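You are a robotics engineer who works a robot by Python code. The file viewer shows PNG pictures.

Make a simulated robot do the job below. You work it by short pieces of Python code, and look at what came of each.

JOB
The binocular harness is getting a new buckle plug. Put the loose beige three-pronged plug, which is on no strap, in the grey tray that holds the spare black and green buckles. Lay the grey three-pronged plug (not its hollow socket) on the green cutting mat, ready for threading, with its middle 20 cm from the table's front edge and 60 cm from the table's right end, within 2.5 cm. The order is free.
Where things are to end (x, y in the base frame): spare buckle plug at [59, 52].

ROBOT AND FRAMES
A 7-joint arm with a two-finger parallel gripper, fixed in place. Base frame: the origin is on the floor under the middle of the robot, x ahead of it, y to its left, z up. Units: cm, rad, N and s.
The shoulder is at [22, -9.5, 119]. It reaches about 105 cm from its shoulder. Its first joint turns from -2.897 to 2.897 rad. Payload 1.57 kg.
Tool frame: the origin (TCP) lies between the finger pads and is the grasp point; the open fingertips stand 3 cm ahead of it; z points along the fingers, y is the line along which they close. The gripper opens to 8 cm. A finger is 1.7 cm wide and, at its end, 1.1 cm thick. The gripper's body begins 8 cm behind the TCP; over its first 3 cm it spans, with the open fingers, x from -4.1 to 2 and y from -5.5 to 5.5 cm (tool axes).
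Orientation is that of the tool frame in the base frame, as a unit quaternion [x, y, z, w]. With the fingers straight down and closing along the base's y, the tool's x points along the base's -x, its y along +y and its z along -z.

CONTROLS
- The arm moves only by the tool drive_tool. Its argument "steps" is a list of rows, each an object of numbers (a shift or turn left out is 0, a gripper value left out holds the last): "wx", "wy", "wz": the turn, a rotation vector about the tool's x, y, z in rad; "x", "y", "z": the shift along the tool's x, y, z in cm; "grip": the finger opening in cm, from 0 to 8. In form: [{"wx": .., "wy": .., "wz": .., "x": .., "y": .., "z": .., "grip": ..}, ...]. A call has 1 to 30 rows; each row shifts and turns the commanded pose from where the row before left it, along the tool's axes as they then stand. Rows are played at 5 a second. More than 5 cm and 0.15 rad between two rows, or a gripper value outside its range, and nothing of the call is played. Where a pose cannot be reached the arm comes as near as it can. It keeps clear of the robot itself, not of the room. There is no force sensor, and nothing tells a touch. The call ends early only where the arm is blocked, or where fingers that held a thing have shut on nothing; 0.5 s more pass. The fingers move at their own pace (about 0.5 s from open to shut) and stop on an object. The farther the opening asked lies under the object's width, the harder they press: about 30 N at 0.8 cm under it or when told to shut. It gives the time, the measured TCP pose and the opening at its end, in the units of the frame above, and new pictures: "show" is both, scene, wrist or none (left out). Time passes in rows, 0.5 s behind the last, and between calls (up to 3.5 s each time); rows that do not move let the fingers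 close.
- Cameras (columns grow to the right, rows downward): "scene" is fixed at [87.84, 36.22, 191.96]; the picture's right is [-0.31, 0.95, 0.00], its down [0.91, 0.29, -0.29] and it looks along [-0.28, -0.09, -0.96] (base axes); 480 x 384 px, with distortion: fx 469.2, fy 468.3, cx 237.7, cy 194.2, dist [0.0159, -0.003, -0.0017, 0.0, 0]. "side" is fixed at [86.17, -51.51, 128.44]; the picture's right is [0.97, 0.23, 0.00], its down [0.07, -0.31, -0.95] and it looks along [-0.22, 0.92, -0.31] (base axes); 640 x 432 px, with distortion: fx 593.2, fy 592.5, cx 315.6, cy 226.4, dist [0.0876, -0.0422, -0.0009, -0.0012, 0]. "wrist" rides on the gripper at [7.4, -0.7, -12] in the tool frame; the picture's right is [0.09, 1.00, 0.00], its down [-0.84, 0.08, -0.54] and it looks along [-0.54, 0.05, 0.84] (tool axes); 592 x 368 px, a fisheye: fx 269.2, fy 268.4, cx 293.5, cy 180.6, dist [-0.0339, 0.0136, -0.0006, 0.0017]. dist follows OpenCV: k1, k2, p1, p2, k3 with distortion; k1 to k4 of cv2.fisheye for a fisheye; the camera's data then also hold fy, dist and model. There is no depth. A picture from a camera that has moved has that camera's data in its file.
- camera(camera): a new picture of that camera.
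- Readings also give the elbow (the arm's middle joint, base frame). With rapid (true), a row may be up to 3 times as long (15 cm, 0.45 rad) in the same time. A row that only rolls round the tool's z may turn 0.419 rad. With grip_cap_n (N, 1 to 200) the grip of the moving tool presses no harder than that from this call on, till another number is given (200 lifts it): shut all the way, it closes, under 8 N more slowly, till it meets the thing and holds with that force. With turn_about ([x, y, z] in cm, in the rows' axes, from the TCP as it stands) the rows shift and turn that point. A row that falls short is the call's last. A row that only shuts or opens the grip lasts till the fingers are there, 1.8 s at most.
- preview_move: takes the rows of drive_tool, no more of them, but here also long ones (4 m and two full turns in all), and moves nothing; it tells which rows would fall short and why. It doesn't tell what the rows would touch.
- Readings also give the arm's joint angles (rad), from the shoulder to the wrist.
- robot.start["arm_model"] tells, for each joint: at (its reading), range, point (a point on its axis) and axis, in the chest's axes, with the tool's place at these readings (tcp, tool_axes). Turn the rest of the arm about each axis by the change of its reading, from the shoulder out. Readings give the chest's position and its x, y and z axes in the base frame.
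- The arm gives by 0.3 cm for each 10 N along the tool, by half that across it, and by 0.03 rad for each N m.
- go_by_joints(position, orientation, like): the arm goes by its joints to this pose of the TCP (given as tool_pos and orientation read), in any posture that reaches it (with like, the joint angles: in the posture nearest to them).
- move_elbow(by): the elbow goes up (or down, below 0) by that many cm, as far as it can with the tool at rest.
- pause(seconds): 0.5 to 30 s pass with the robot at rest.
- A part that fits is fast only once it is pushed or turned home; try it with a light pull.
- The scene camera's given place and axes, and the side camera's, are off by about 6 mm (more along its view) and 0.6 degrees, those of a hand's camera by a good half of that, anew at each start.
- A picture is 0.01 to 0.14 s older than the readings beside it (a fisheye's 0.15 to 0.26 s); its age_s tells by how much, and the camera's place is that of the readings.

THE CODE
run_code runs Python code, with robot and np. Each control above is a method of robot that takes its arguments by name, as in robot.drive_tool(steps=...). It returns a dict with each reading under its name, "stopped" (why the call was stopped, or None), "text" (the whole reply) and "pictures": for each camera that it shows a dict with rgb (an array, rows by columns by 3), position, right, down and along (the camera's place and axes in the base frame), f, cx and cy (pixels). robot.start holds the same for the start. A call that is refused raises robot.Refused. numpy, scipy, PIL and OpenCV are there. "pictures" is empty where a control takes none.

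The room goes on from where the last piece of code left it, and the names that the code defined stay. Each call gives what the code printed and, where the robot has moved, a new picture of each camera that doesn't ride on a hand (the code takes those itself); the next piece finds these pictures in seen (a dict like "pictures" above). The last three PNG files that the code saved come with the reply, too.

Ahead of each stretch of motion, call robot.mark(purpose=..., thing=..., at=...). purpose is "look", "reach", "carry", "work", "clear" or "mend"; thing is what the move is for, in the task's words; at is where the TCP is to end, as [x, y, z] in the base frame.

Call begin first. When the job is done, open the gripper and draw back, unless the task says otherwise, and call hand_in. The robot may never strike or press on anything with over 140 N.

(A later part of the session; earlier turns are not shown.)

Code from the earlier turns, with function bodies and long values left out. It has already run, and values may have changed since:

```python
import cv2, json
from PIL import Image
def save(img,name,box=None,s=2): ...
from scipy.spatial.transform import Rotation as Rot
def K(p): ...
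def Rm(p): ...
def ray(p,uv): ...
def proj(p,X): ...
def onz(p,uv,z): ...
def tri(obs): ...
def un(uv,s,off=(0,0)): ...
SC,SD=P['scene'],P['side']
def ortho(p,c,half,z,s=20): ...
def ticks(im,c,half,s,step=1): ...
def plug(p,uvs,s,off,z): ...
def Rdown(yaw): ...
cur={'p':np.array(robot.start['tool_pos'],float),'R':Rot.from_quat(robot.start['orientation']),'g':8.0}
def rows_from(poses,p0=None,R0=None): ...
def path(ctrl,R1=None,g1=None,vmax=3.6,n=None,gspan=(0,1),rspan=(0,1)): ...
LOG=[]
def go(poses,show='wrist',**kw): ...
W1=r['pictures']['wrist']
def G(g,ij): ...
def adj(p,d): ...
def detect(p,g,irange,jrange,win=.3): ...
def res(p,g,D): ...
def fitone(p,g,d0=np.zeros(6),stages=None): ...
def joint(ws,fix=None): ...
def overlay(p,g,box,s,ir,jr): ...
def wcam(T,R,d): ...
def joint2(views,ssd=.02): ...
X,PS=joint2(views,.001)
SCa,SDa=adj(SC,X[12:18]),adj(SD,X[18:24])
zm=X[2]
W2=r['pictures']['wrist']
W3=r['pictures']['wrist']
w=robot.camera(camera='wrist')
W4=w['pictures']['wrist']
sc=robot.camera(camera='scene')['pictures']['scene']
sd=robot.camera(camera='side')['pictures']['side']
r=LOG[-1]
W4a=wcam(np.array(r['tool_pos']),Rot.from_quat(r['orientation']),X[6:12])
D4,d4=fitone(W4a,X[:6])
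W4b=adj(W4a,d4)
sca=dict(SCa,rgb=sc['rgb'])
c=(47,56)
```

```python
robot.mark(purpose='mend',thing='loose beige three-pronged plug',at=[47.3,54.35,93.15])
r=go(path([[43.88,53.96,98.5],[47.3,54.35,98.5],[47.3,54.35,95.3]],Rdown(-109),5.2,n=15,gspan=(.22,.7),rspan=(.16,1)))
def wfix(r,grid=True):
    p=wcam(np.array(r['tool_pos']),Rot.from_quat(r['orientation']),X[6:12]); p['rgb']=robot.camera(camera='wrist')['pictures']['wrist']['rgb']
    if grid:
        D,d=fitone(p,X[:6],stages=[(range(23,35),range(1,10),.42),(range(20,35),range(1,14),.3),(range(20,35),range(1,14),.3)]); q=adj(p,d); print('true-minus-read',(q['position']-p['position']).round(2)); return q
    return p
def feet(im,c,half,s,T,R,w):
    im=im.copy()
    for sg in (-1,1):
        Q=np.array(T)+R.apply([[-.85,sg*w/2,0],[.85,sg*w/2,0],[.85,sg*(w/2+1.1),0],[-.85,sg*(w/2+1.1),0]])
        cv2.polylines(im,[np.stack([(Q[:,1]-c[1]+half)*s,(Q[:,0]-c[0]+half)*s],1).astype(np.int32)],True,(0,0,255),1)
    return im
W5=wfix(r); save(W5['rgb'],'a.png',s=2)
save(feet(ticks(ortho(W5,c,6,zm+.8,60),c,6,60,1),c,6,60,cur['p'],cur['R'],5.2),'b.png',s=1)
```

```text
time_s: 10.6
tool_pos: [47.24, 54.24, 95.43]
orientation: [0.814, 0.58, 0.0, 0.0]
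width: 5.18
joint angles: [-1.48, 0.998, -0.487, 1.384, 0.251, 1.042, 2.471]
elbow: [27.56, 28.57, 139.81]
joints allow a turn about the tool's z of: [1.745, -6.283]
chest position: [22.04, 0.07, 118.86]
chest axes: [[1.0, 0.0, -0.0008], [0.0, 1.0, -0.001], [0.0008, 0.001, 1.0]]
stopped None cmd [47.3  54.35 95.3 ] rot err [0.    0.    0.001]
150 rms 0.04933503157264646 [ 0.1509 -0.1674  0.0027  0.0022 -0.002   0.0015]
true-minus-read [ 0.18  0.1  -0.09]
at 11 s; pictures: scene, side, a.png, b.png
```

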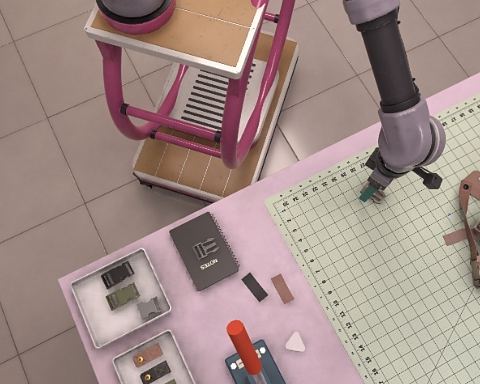

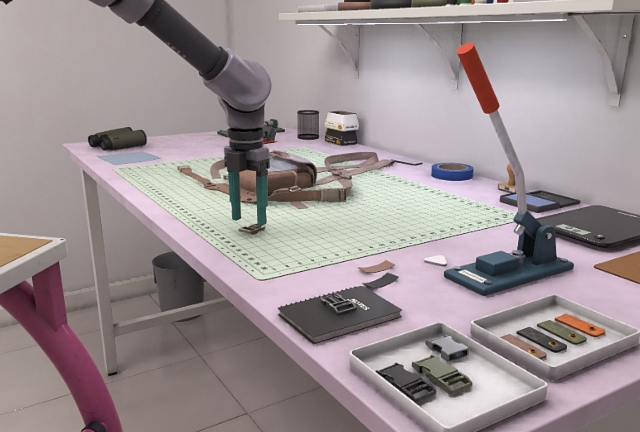

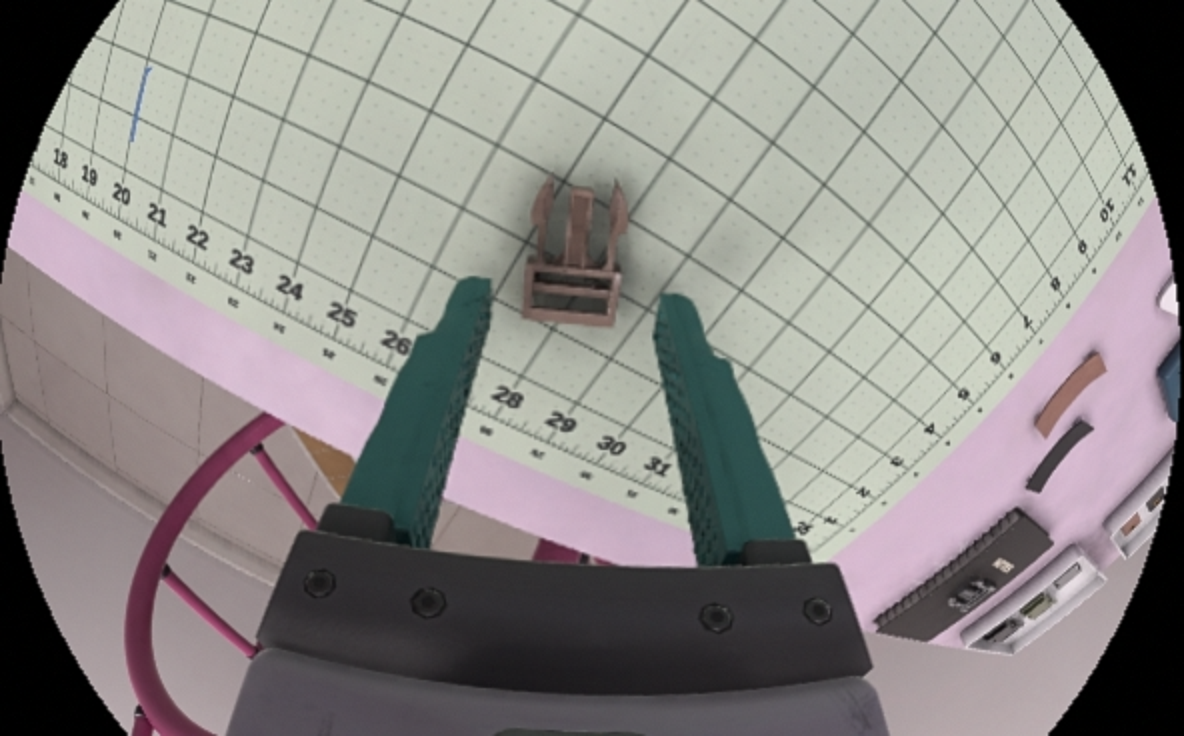

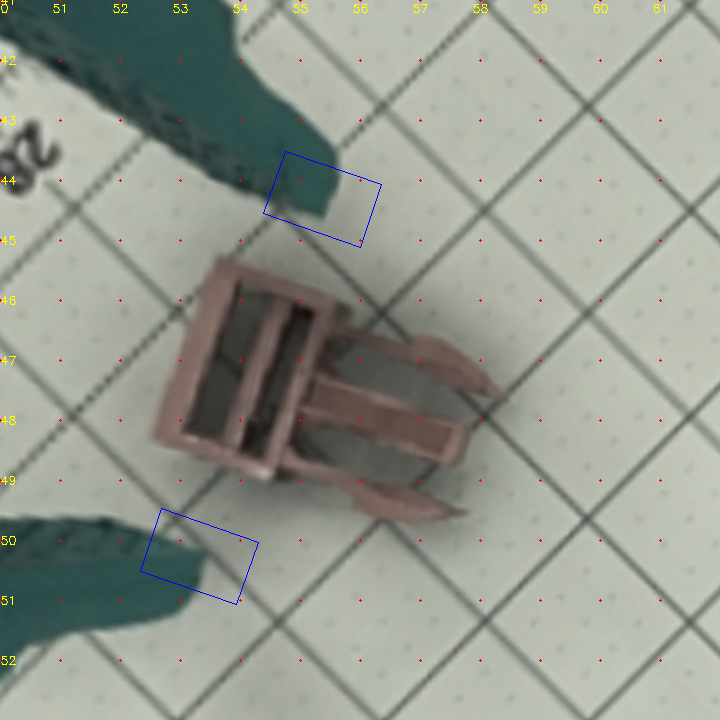

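```python
robot.mark(purpose='reach',thing='loose beige three-pronged plug',at=[47.25,54.3,93.1])
r=go(path([[47.25,54.3,93.1]],n=3))
W6=wfix(r); save(W6['rgb'],'a.png',(190,60,390,230),5)
```

```text
time_s: 11.6
tool_pos: [46.99, 54.12, 93.2]
orientation: [0.814, 0.581, 0.0, 0.001]
width: 5.18
joint angles: [-1.475, 1.028, -0.475, 1.386, 0.276, 1.004, 2.473]
elbow: [27.66, 29.07, 138.45]
joints allow a turn about the tool's z of: [1.571, -6.283]
chest position: [22.04, 0.07, 118.86]
chest axes: [[1.0, 0.0, -0.0008], [0.0, 1.0, -0.001], [0.0008, 0.001, 1.0]]
stopped None cmd [47.25 54.3  93.1 ] rot err [-0.002 -0.001 -0.001]
143 rms 0.05394219676783001 [ 0.2768 -0.239  -0.0843 -0.0006 -0.0011 -0.0001]
true-minus-read [ 0.33  0.18 -0.06]
at 12 s; pictures: scene, side, a.png
```

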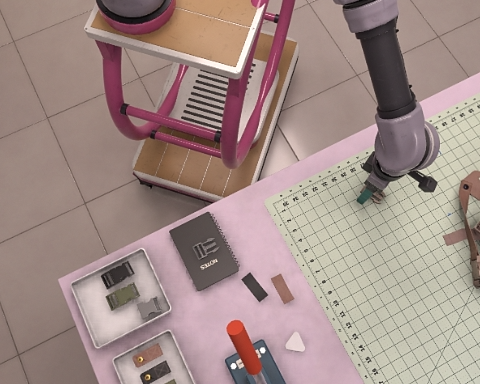

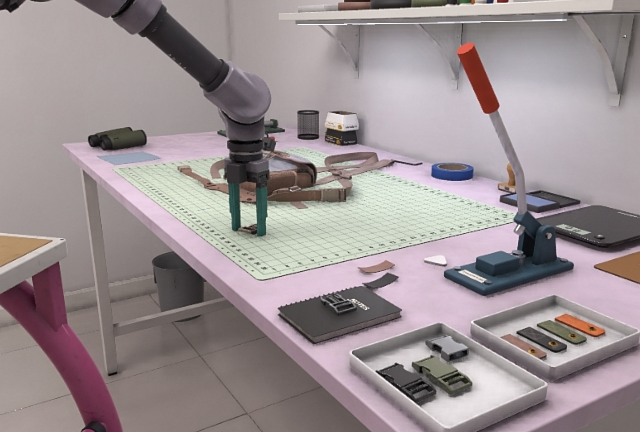

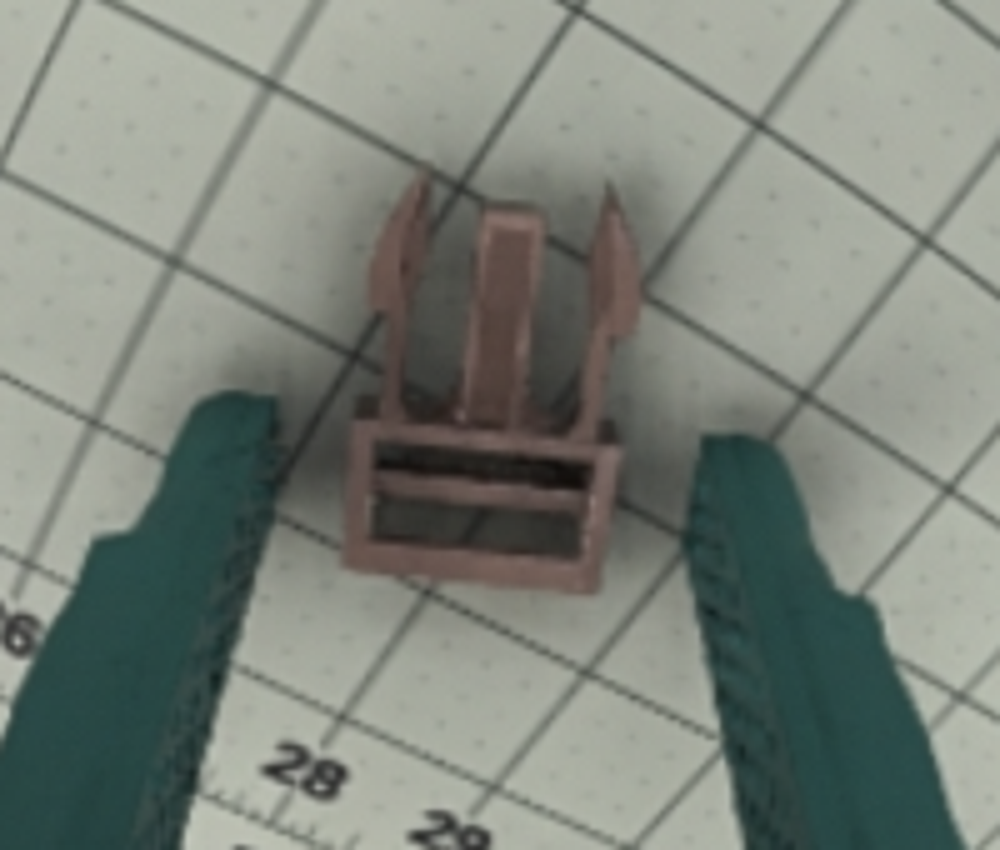

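```python
r=go([(cur['p'],cur['R'],0.0)],grip_cap_n=15)
W7=wfix(r); save(W7['rgb'],'a.png',(190,60,390,230),5)
sca=dict(SCa,rgb=robot.camera(camera='scene')['pictures']['scene']['rgb'])
def outline(im,c,half,s,T,R):
    Q=np.array(T)+R.apply([[-1.35,-1.63,0],[2.7,-1.63,0],[3.85,-1.05,0],[3.85,1.05,0],[2.7,1.63,0],[-1.35,1.63,0]])
    cv2.polylines(im,[np.stack([(Q[:,1]-c[1]+half)*s,(Q[:,0]-c[0]+half)*s],1).astype(np.int32)],True,(255,0,0),1); return im
c=(89,9); base=ticks(ortho(sca,c,11,91,40),c,11,40,1)
save(np.hstack([outline(feet(base,c,11,40,T,Rdown(y),4.2),c,11,40,T,Rdown(y)) for T,y in (([93.3,8.0,93],-45),([92.9,7.6,93],-75))]),'b.png',s=1)
```

```text
time_s: 13.9
tool_pos: [47.04, 54.08, 93.21]
orientation: [0.814, 0.58, 0.001, 0.001]
width: 3.27
joint angles: [-1.477, 1.03, -0.478, 1.384, 0.274, 1.004, 2.475]
elbow: [27.61, 29.27, 138.59]
joints allow a turn about the tool's z of: [1.571, -6.283]
chest position: [22.04, 0.07, 118.86]
chest axes: [[1.0, 0.0, -0.0007], [0.0, 1.0, -0.001], [0.0007, 0.001, 1.0]]
stopped None cmd [47.25 54.3  93.1 ] rot err [-0.003  0.     0.001]
155 rms 0.055407302300152395 [ 0.2503 -0.2639 -0.1413 -0.0029  0.0006 -0.0007]
true-minus-read [ 0.31  0.23 -0.02]
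at 14 s; pictures: scene, side, a.png, b.png
```

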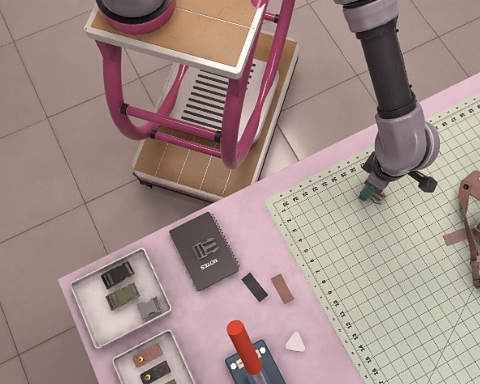

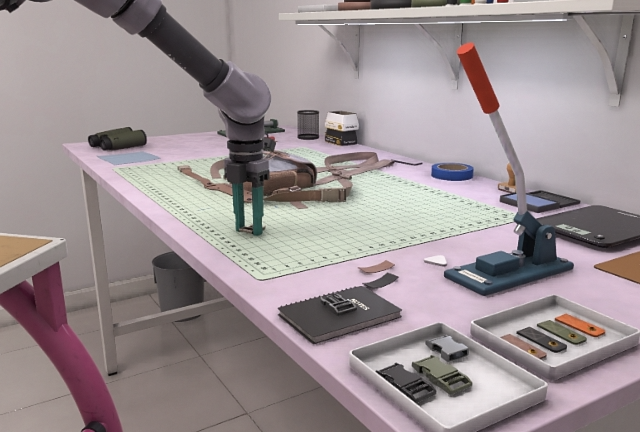

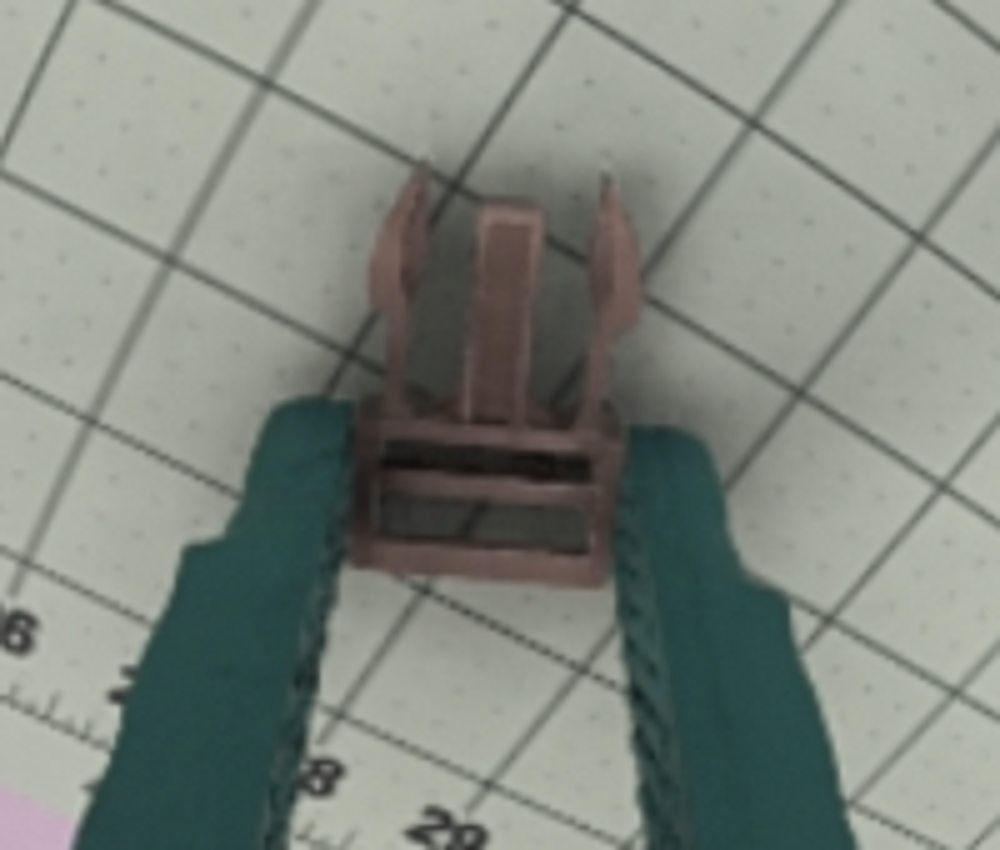

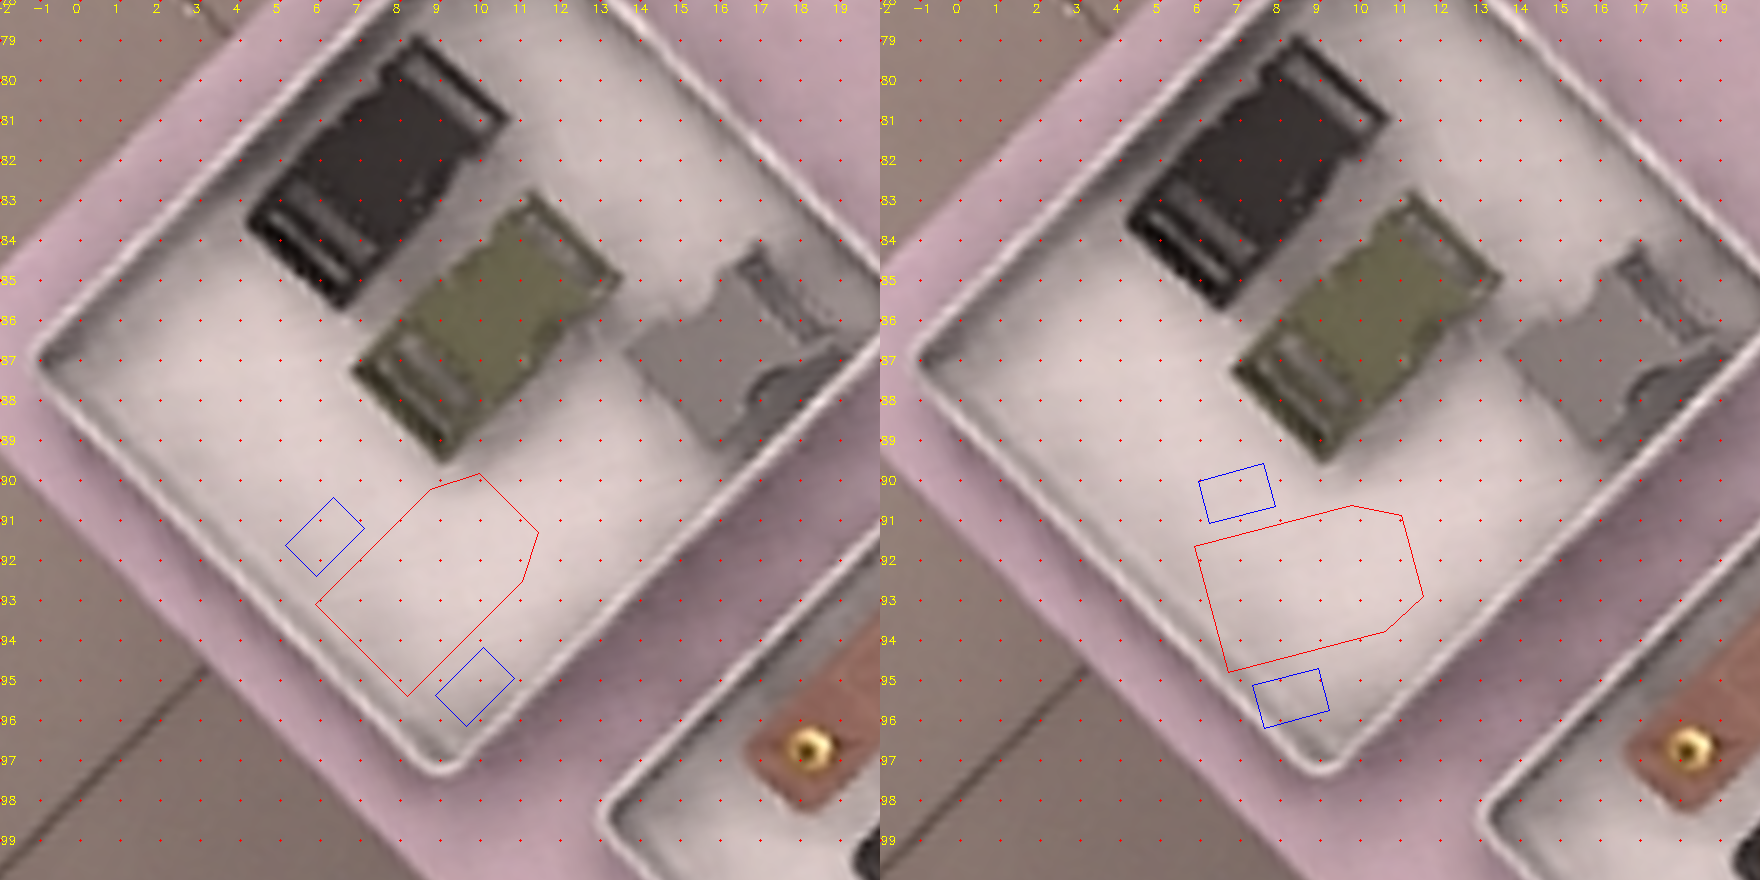

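```python
def dens(Q,n=12): Q=np.array(Q,float); return np.concatenate([np.linspace(Q[i],Q[(i+1)%len(Q)],n) for i in range(len(Q))])
shape=np.concatenate([dens([[-1.35,-1.63,0],[2.7,-1.63,0],[3.85,-1.05,0],[3.85,1.05,0],[2.7,1.63,0],[-1.35,1.63,0]])]+[dens([[-.85,sg*2.05,0],[.85,sg*2.05,0],[.85,sg*3.15,0],[-.85,sg*3.15,0]]) for sg in (-1,1)])
green=np.array([[89.6,9.1],[87.2,6.8],[82.7,11.3],[84.9,13.6]],np.float32)
def wall(Q,a,b):
    a,b=np.array(a),np.array(b); t=(b-a)/np.linalg.norm(b-a); n=np.array([-t[1],t[0]]); n*=np.sign((np.array([87,9])-a)@n); return ((Q-a)@n).min()-.2
def clear(x,y,yaw):
    Q=(Rdown(yaw).apply(shape))[:,:2]+[x,y]
    return min(wall(Q,(88,-.4),(96.8,8.2)),wall(Q,(96.8,9.9),(87.2,20)),np.linalg.norm(Q[:,None]-dens(green,30)[None],axis=2).min() if max(cv2.pointPolygonTest(green,(float(q[0]),float(q[1])),False) for q in Q)<0 else 0)
from scipy.optimize import minimize
best=[]
for yaw in range(-100,-30,5):
    s=minimize(lambda p:-clear(p[0],p[1],yaw),[93,7.9],method='Nelder-Mead',options=dict(initial_simplex=[[93,7.9],[93.2,7.9],[93,8.1]])); best.append((round(-s.fun,2),yaw,s.x.round(2).tolist()))
print(best); _,yawT,xyT=max(best); print(yawT,xyT)
poses=path([[47.25,54.3,105],[55,46,103],[*xyT,106],[*xyT,97]],Rdown(yawT),vmax=4.6,rspan=(.04,.7))
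pv=robot.preview_move(steps=rows_from(poses))['text']; print(len(poses),pv,np.array([p[0] for p in poses]).round(1).tolist())
if 'every row' in pv and max(best)[0]>.5:
    robot.mark(purpose='carry',thing='loose beige three-pronged plug',at=[*xyT,93.1])
    r=go(poses); W8=wfix(r,False); save(W8['rgb'],'a.png',s=2.5)
    c=(89,9); save(outline(feet(ticks(ortho(W8,c,11,91,40),c,11,40,1),c,11,40,r['tool_pos'],cur['R'],4.1),c,11,40,r['tool_pos'],cur['R']),'b.png',s=1)
```

```text
[(np.float64(-0.0), -100, [92.4, 8.65]), (np.float64(-0.0), -95, [92.4, 8.65]), (np.float64(-0.0), -90, [92.6, 8.4]), (np.float64(0.1), -85, [92.58, 8.2]), (np.float64(0.26), -80, [92.66, 8.27]), (np.float64(0.46), -75, [92.64, 8.25]), (np.float64(0.67), -70, [92.61, 8.22]), (np.float64(0.76), -65, [92.69, 8.1]), (np.float64(0.68), -60, [92.89, 8.0]), (np.float64(0.61), -55, [93.08, 7.93]), (np.float64(0.59), -50, [93.24, 7.87]), (np.float64(0.53), -45, [93.4, 7.81]), (np.float64(0.39), -40, [93.46, 7.87]), (np.float64(-0.0), -35, [93.0, 7.9])]
-65 [92.69, 8.1]
21 every row is in reach [[47.3, 54.3, 93.2], [47.3, 54.3, 94.1], [47.5, 54.0, 96.2], [48.8, 52.6, 99.0], [51.5, 49.9, 101.0], [54.5, 46.8, 102.0], [57.7, 43.5, 102.7], [60.9, 40.3, 103.0], [64.0, 37.1, 103.2], [67.2, 33.8, 103.3], [70.4, 30.6, 103.3], [73.6, 27.4, 103.2], [76.8, 24.1, 103.1], [80.0, 20.9, 102.7], [83.2, 17.7, 102.3], [86.3, 14.5, 101.6], [89.3, 11.5, 100.7], [91.5, 9.3, 99.4], [92.5, 8.3, 98.0], [92.7, 8.1, 97.1], [92.7, 8.1, 97.0]]
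time_s: 18.9
tool_pos: [92.53, 7.75, 97.12]
orientation: [0.538, 0.843, 0.001, 0.0]
width: 3.27
joint angles: [-0.387, 1.018, -0.279, 1.194, -0.017, 1.131, 0.899]
elbow: [58.34, 4.26, 138.51]
joints allow a turn about the tool's z of: [3.316, -4.363]
chest position: [22.18, -0.03, 118.92]
chest axes: [[1.0, 0.0, -0.0012], [0.0, 1.0, 0.0], [0.0012, 0.0, 1.0]]
stopped None cmd [92.69  8.1  97.  ] rot err [-0.002  0.001  0.002]
at 19 s; pictures: scene, side, a.png, b.png
```

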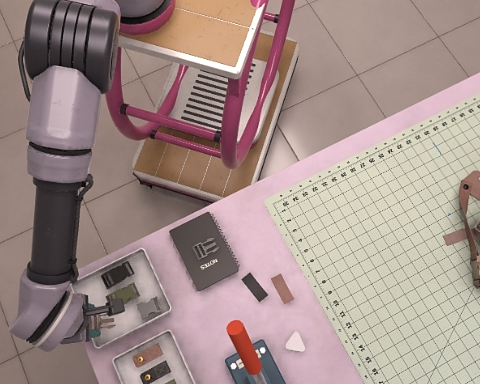

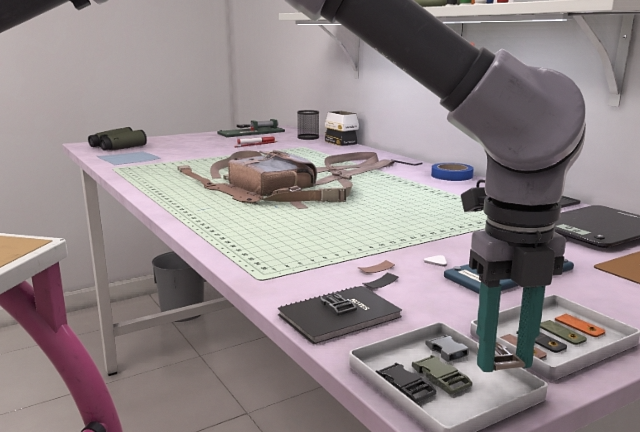

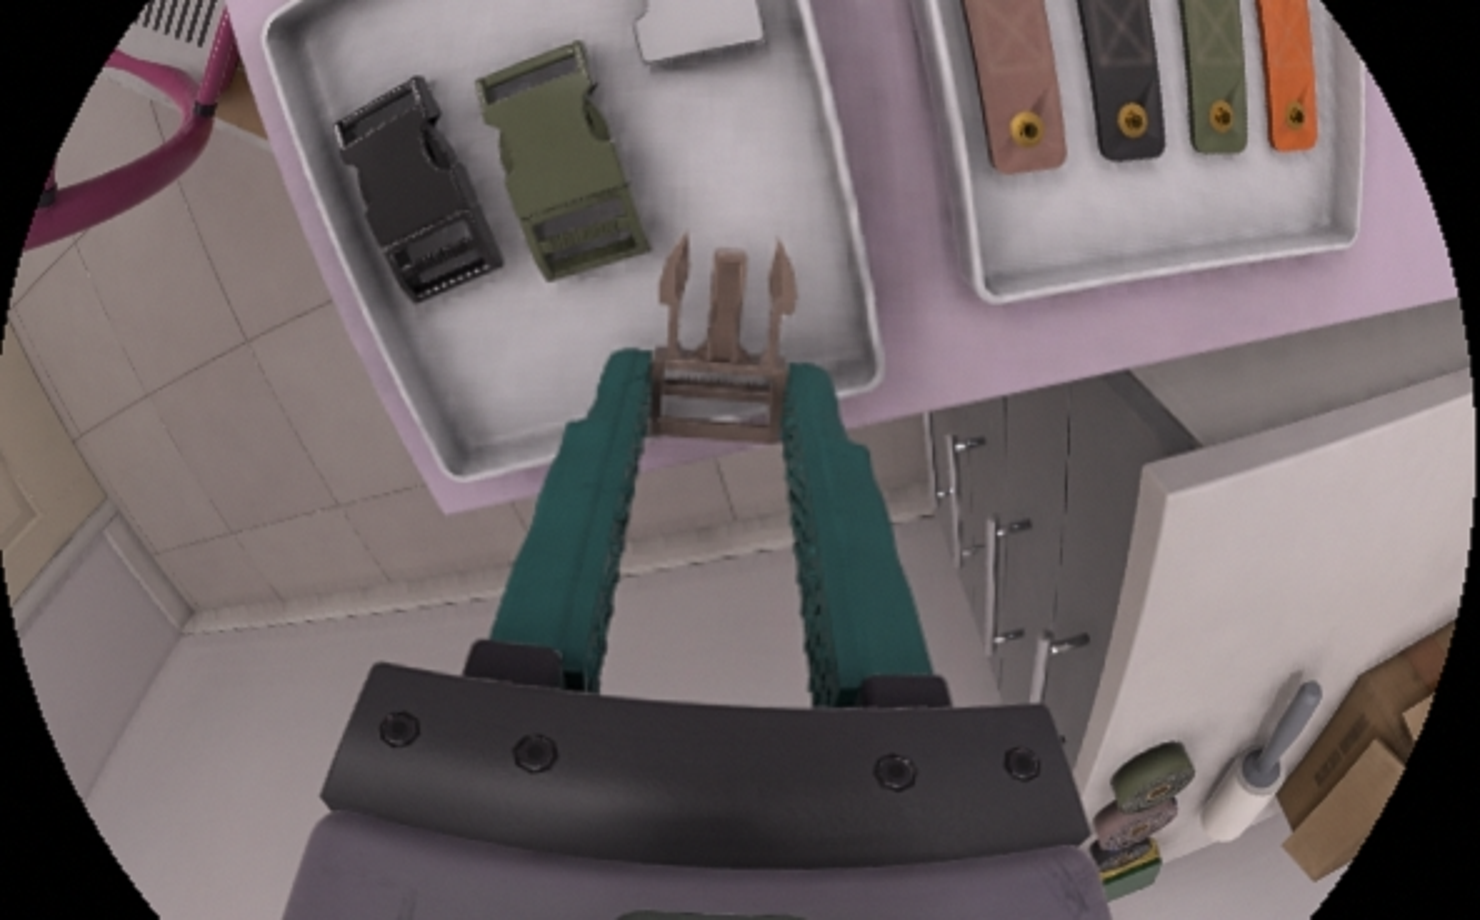

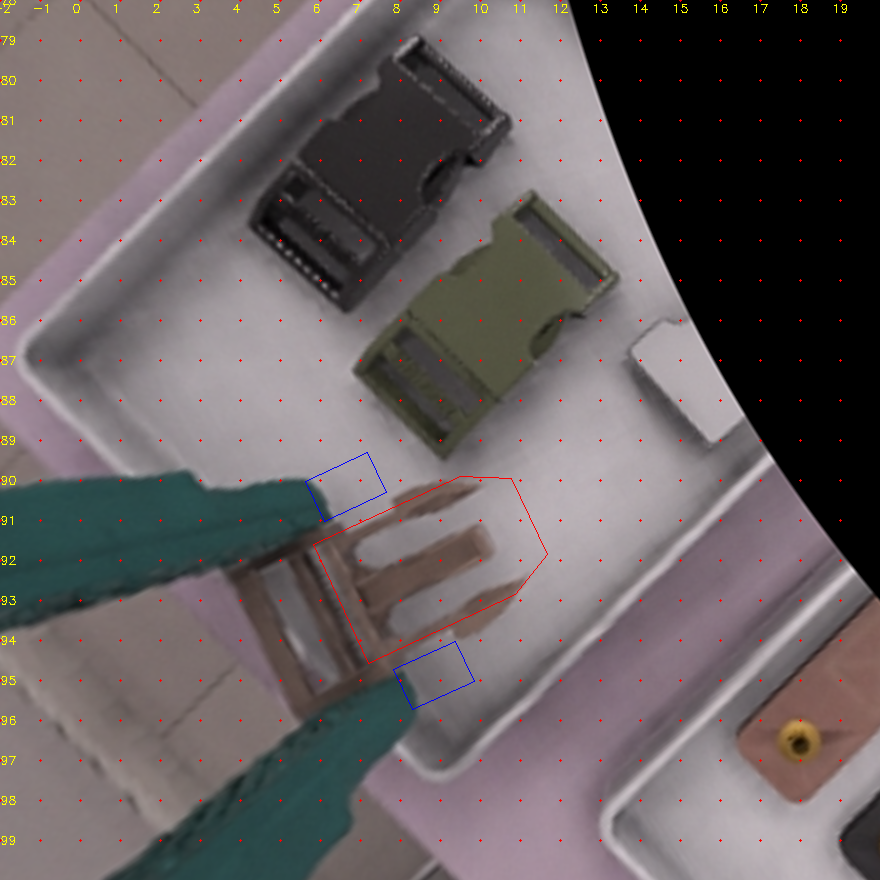

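```python
save(SD['rgb'],'a.png',(340,315,555,432),8)
for n,a,b in (('sock1',(641,62),(411,915)),('sock2',(763,40),(431,957)),('greenrear',(650,250),(332,933)),('rivet',(1026,129),(421,1078)),('tablecorner',(444,514),(174,838))):
    print(n,tri([(W8,un(a,2.5)),(SCa,un(b,3))]))
print('rivet',tri([(W8,un((1026,129),2.5)),(SDa,un((1331,878),2.5))]))
Tq=np.array(r['tool_pos']);Rq=Rot.from_quat(r['orientation'])
im=np.array(Image.fromarray(seen['side']['rgb']).crop((460,320,560,400)).resize((1000,800),Image.BICUBIC))
for q in (proj(SDa,Tq+Rq.apply([[-.75,y,3] for y in (-2.7,-1.63,1.63,2.7)]))-[460,320]+.5)*10-.5: cv2.circle(im,(int(q[0]),int(q[1])),3,(255,0,0),-1)
save(im,'b.png',s=1)
```

```text
sock1 (array([86.85, 13.76, 91.51]), [0.1, 0.1])
sock2 (array([89.17, 15.84, 89.9 ]), [0.0, 0.0])
greenrear (array([89.79,  7.12, 84.45]), [0.06, 0.06])
rivet (array([96.82, 18.12, 90.23]), [0.03, 0.03])
tablecorner (array([86.97, -4.73, 89.65]), [0.03, 0.03])
rivet (array([96.78, 18.05, 90.56]), [0.07, 0.07])
at 19 s; pictures: a.png, b.png
```

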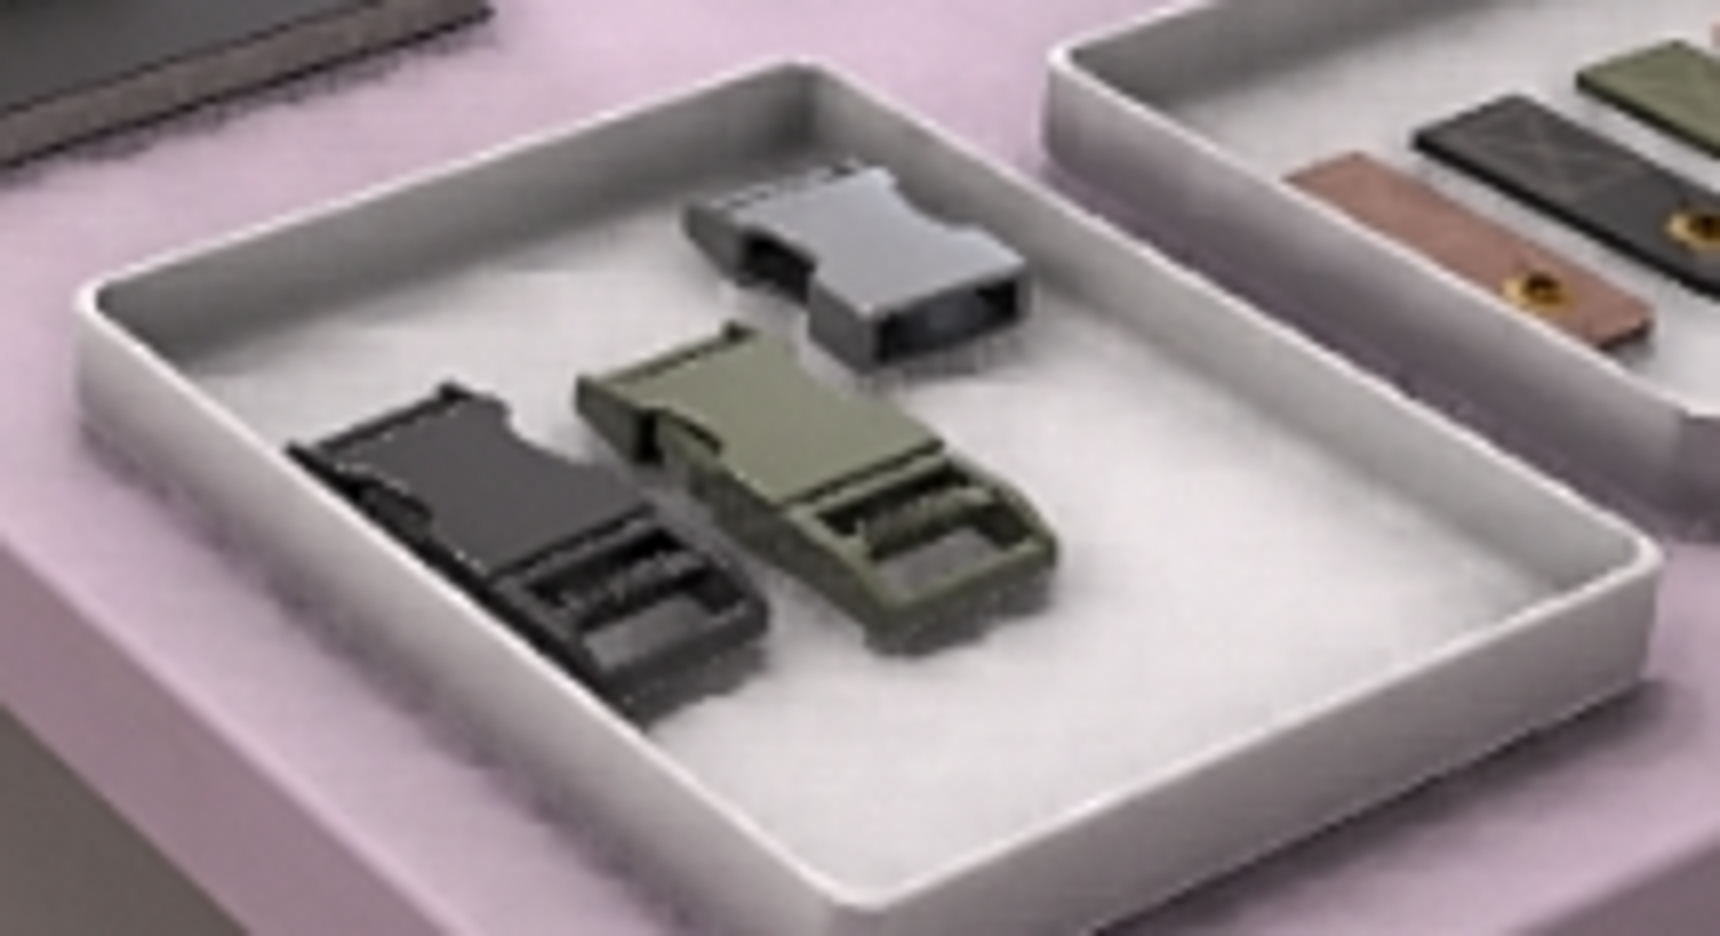

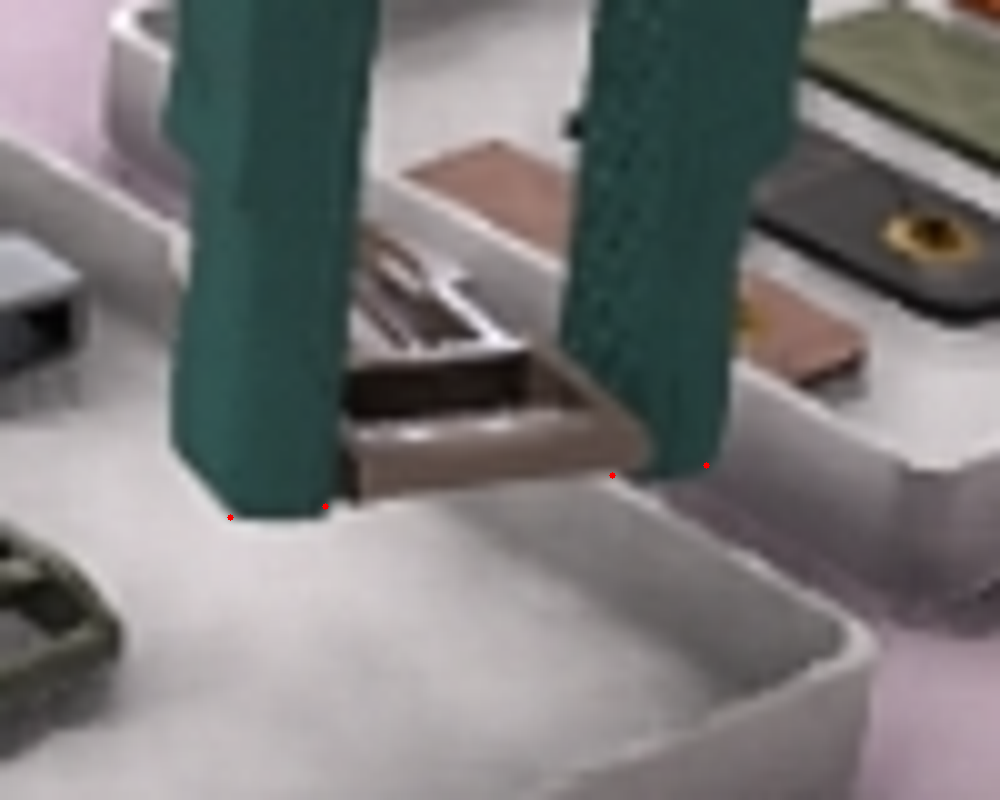

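```python
def zat(p,uv,xy):
    o,d=ray(p,uv); t=(np.array(xy)-o[:2])@d[:2]/(d[:2]@d[:2]); return (o+t*d).round(2)
zb=zat(SDa,un((868,371),8,(340,315)),(86.85,13.7)); print(zb,zat(SDa,un((868,316),8,(340,315)),(86.85,13.7)))
zf=float(np.clip(zb[2],89.8,90.1))
tgt=[92.8,8.33,zf+3.17]
robot.mark(purpose='carry',thing='loose beige three-pronged plug',at=tgt)
r=go(path([[92.8,8.33,96],tgt],n=5))
W9=wfix(r,False); save(W9['rgb'],'a.png',(130,20,430,240),4)
sd=robot.camera(camera='side')['pictures']['side']; save(sd['rgb'],'b.png',(420,330,570,432),8)
```

```text
[86.95 13.7  90.26] [86.89 13.7  91.19]
time_s: 20.3
tool_pos: [92.71, 8.1, 93.43]
orientation: [0.539, 0.843, 0.001, 0.0]
width: 3.27
joint angles: [-0.384, 1.075, -0.271, 1.178, 0.007, 1.08, 0.916]
elbow: [59.41, 4.3, 136.35]
joints allow a turn about the tool's z of: [2.793, -4.363]
chest position: [22.18, -0.03, 118.92]
chest axes: [[1.0, 0.0, -0.0012], [0.0, 1.0, 0.0001], [0.0012, -0.0001, 1.0]]
stopped None cmd [92.8   8.33 93.27] rot err [-0.002  0.001  0.003]
at 20 s; pictures: scene, side, a.png, b.png
```

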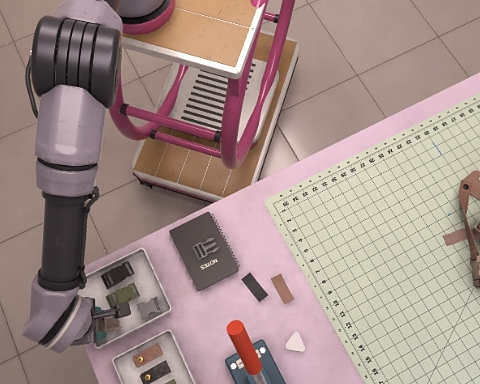

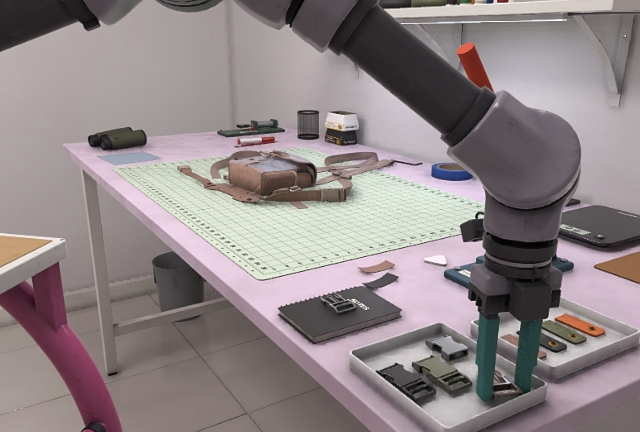

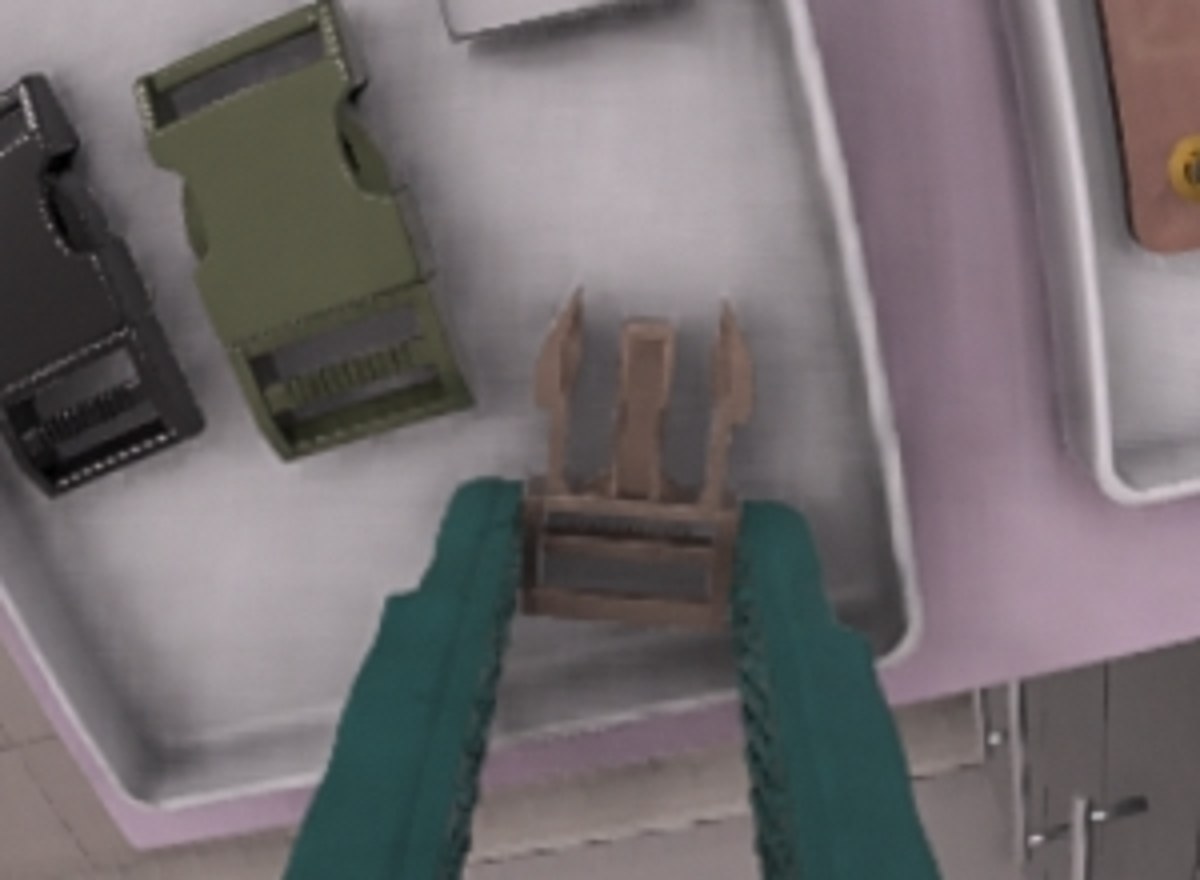

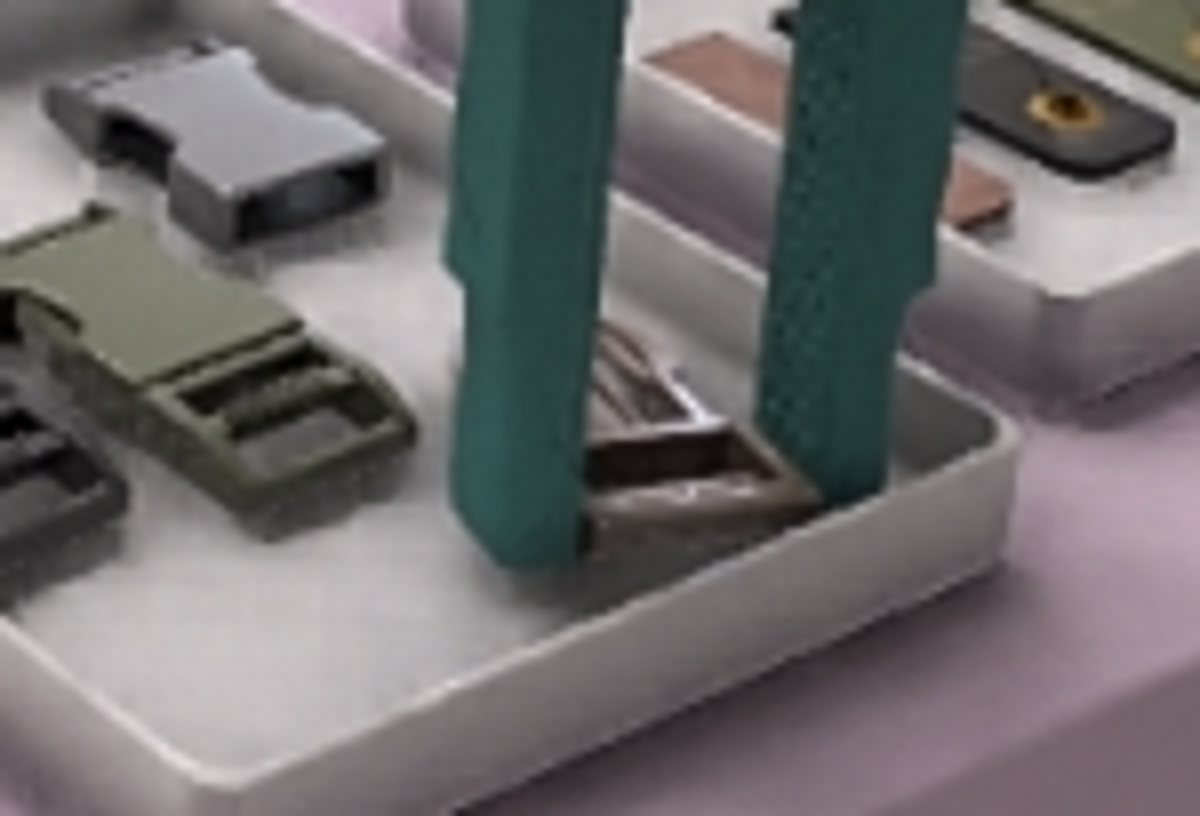

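```python
robot.mark(purpose='clear',thing='loose beige three-pronged plug',at=[92.8,8.33,93.12])
q=cur['p']-[0,0,.15]
r=go([(q,cur['R'],None),(q,cur['R'],4.2)])
W10=wfix(r,False); save(W10['rgb'],'a.png',(130,20,430,240),4)
sca=dict(SCa,rgb=robot.camera(camera='scene')['pictures']['scene']['rgb'])
plug(SCa,[(390,497),(472,660),(662,400),(716,497)],12,(160,205),91.5)
c=(71.5,23.5); save(ticks(ortho(sca,c,6,91.6,60),c,6,60,1),'b.png',s=1)
```

```text
time_s: 21.2
tool_pos: [92.63, 8.05, 93.44]
orientation: [0.539, 0.843, 0.0, 0.0]
width: 4.16
joint angles: [-0.386, 1.079, -0.271, 1.176, 0.007, 1.08, 0.916]
elbow: [59.54, 4.75, 136.17]
joints allow a turn about the tool's z of: [2.793, -4.363]
chest position: [22.18, -0.03, 118.92]
chest axes: [[1.0, 0.0, -0.0012], [0.0, 1.0, 0.0001], [0.0012, -0.0001, 1.0]]
stopped None cmd [92.8   8.33 93.12] rot err [0.    0.    0.003]
base [72.92 21.86 91.5 ] tip [69.27 25.52 91.5 ] mid [71.1  23.69 91.5 ] len 5.17 w 3.34 tipw 2.05 head 134.9 edge 45.3
at 21 s; pictures: scene, side, a.png, b.png
```

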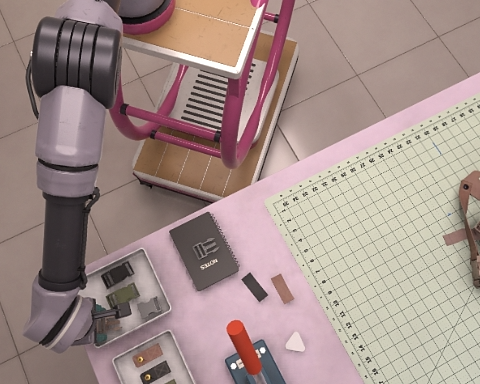

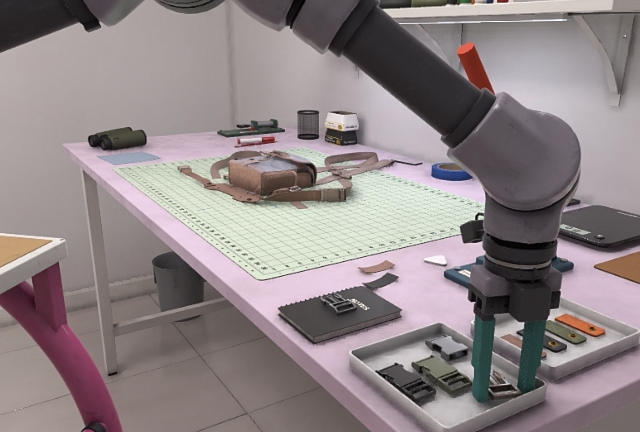

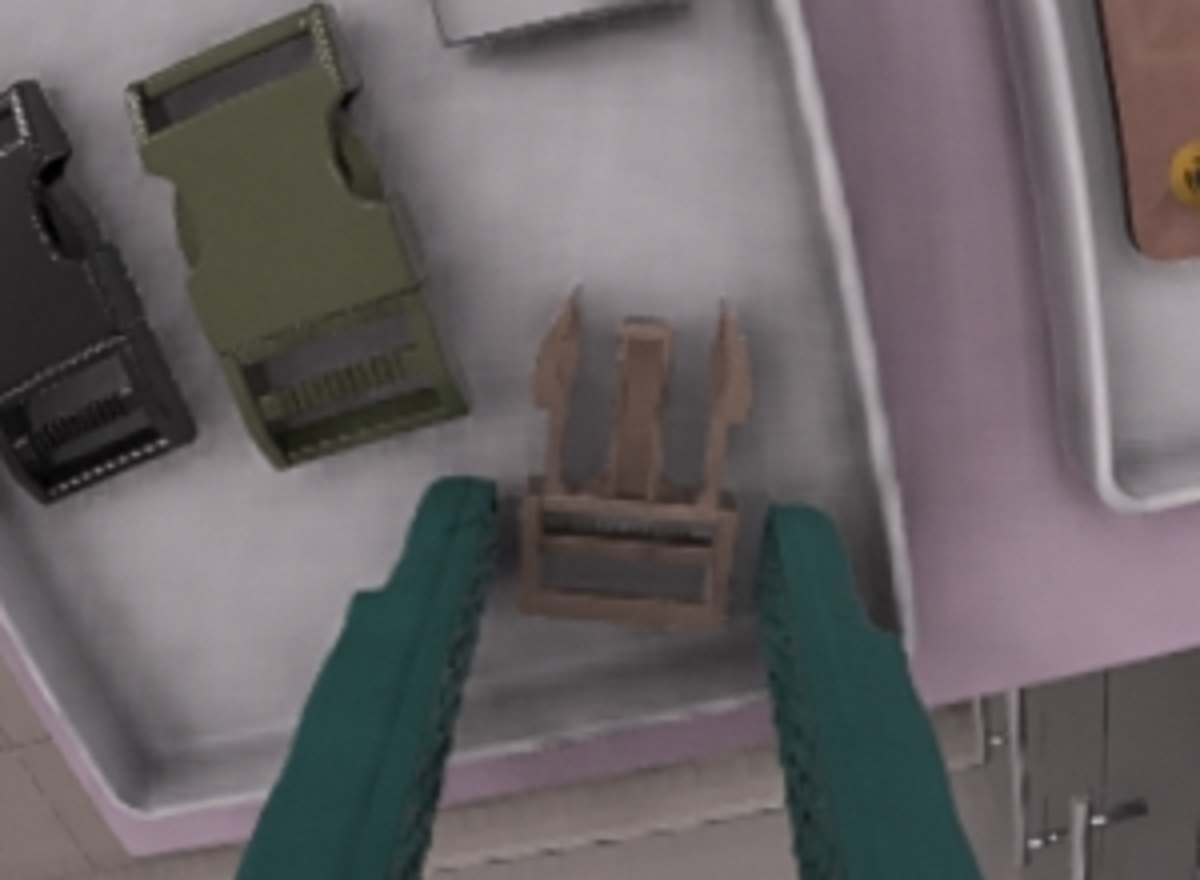

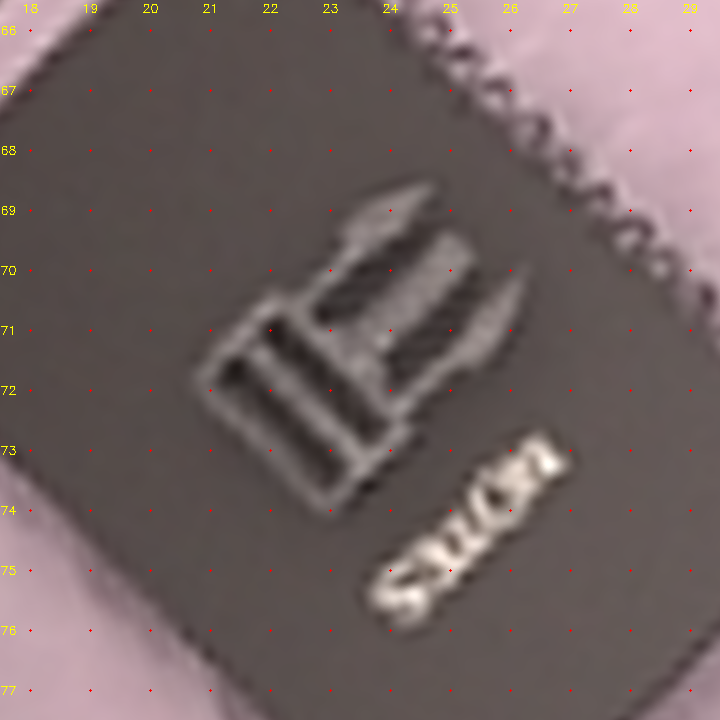

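```python
poses=path([[92.8,8.33,99],[92.8,8.33,103],[72.05,22.9,104],[72.05,22.9,96.5]],Rdown(-45),5.2,vmax=3.8,gspan=(.2,.7),rspan=(.15,.9))
print(np.array([p[0] for p in poses]).round(1).tolist())
robot.mark(purpose='reach',thing='grey three-pronged plug',at=[72.05,22.9,93.95])
r=go(poses); W11=wfix(r,False); save(W11['rgb'],'a.png',s=2.5)
save(outline(feet(ticks(ortho(W11,c,6,91.6,60),c,6,60,1),c,6,60,r['tool_pos'],cur['R'],5.2),c,6,60,r['tool_pos'],cur['R']),'b.png',s=1)
def sidetips(r,box,s):
    Tq=np.array(r['tool_pos']);Rq=Rot.from_quat(r['orientation']); h=r['width']/2
    im=np.array(Image.fromarray(robot.camera(camera='side')['pictures']['side']['rgb']).crop(box).resize(((box[2]-box[0])*s,(box[3]-box[1])*s),Image.BICUBIC))
    for q in (proj(SDa,Tq+Rq.apply([[-.75,y,3] for y in (-h-1.05,-h,h,h+1.05)]))-box[:2]+.5)*s-.5: cv2.circle(im,(int(q[0]),int(q[1])),3,(255,0,0),-1)
    return im
save(sidetips(r,(275,255,405,345),9),'c.png',s=1)
```

```text
[[92.8, 8.3, 93.4], [92.7, 8.4, 95.2], [91.7, 9.1, 98.2], [89.3, 10.8, 100.2], [86.5, 12.8, 101.2], [83.6, 14.8, 101.6], [80.6, 16.9, 101.6], [77.7, 18.9, 101.2], [74.9, 20.9, 100.2], [72.6, 22.5, 98.4], [72.1, 22.9, 96.8], [72.0, 22.9, 96.5]]
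time_s: 24.0
tool_pos: [71.71, 22.68, 96.81]
orientation: [0.383, 0.924, -0.001, 0.0]
width: 5.06
joint angles: [-0.716, 0.766, -0.195, 1.738, 0.023, 0.764, 0.984]
elbow: [47.31, 11.33, 147.75]
joints allow a turn about the tool's z of: [3.665, -4.712]
chest position: [22.16, 0.01, 118.92]
chest axes: [[1.0, 0.0001, -0.001], [-0.0001, 1.0, -0.0002], [0.001, 0.0002, 1.0]]
stopped None cmd [72.05 22.9  96.5 ] rot err [ 0.002 -0.001  0.   ]
at 24 s; pictures: scene, side, a.png, b.png, c.png
```

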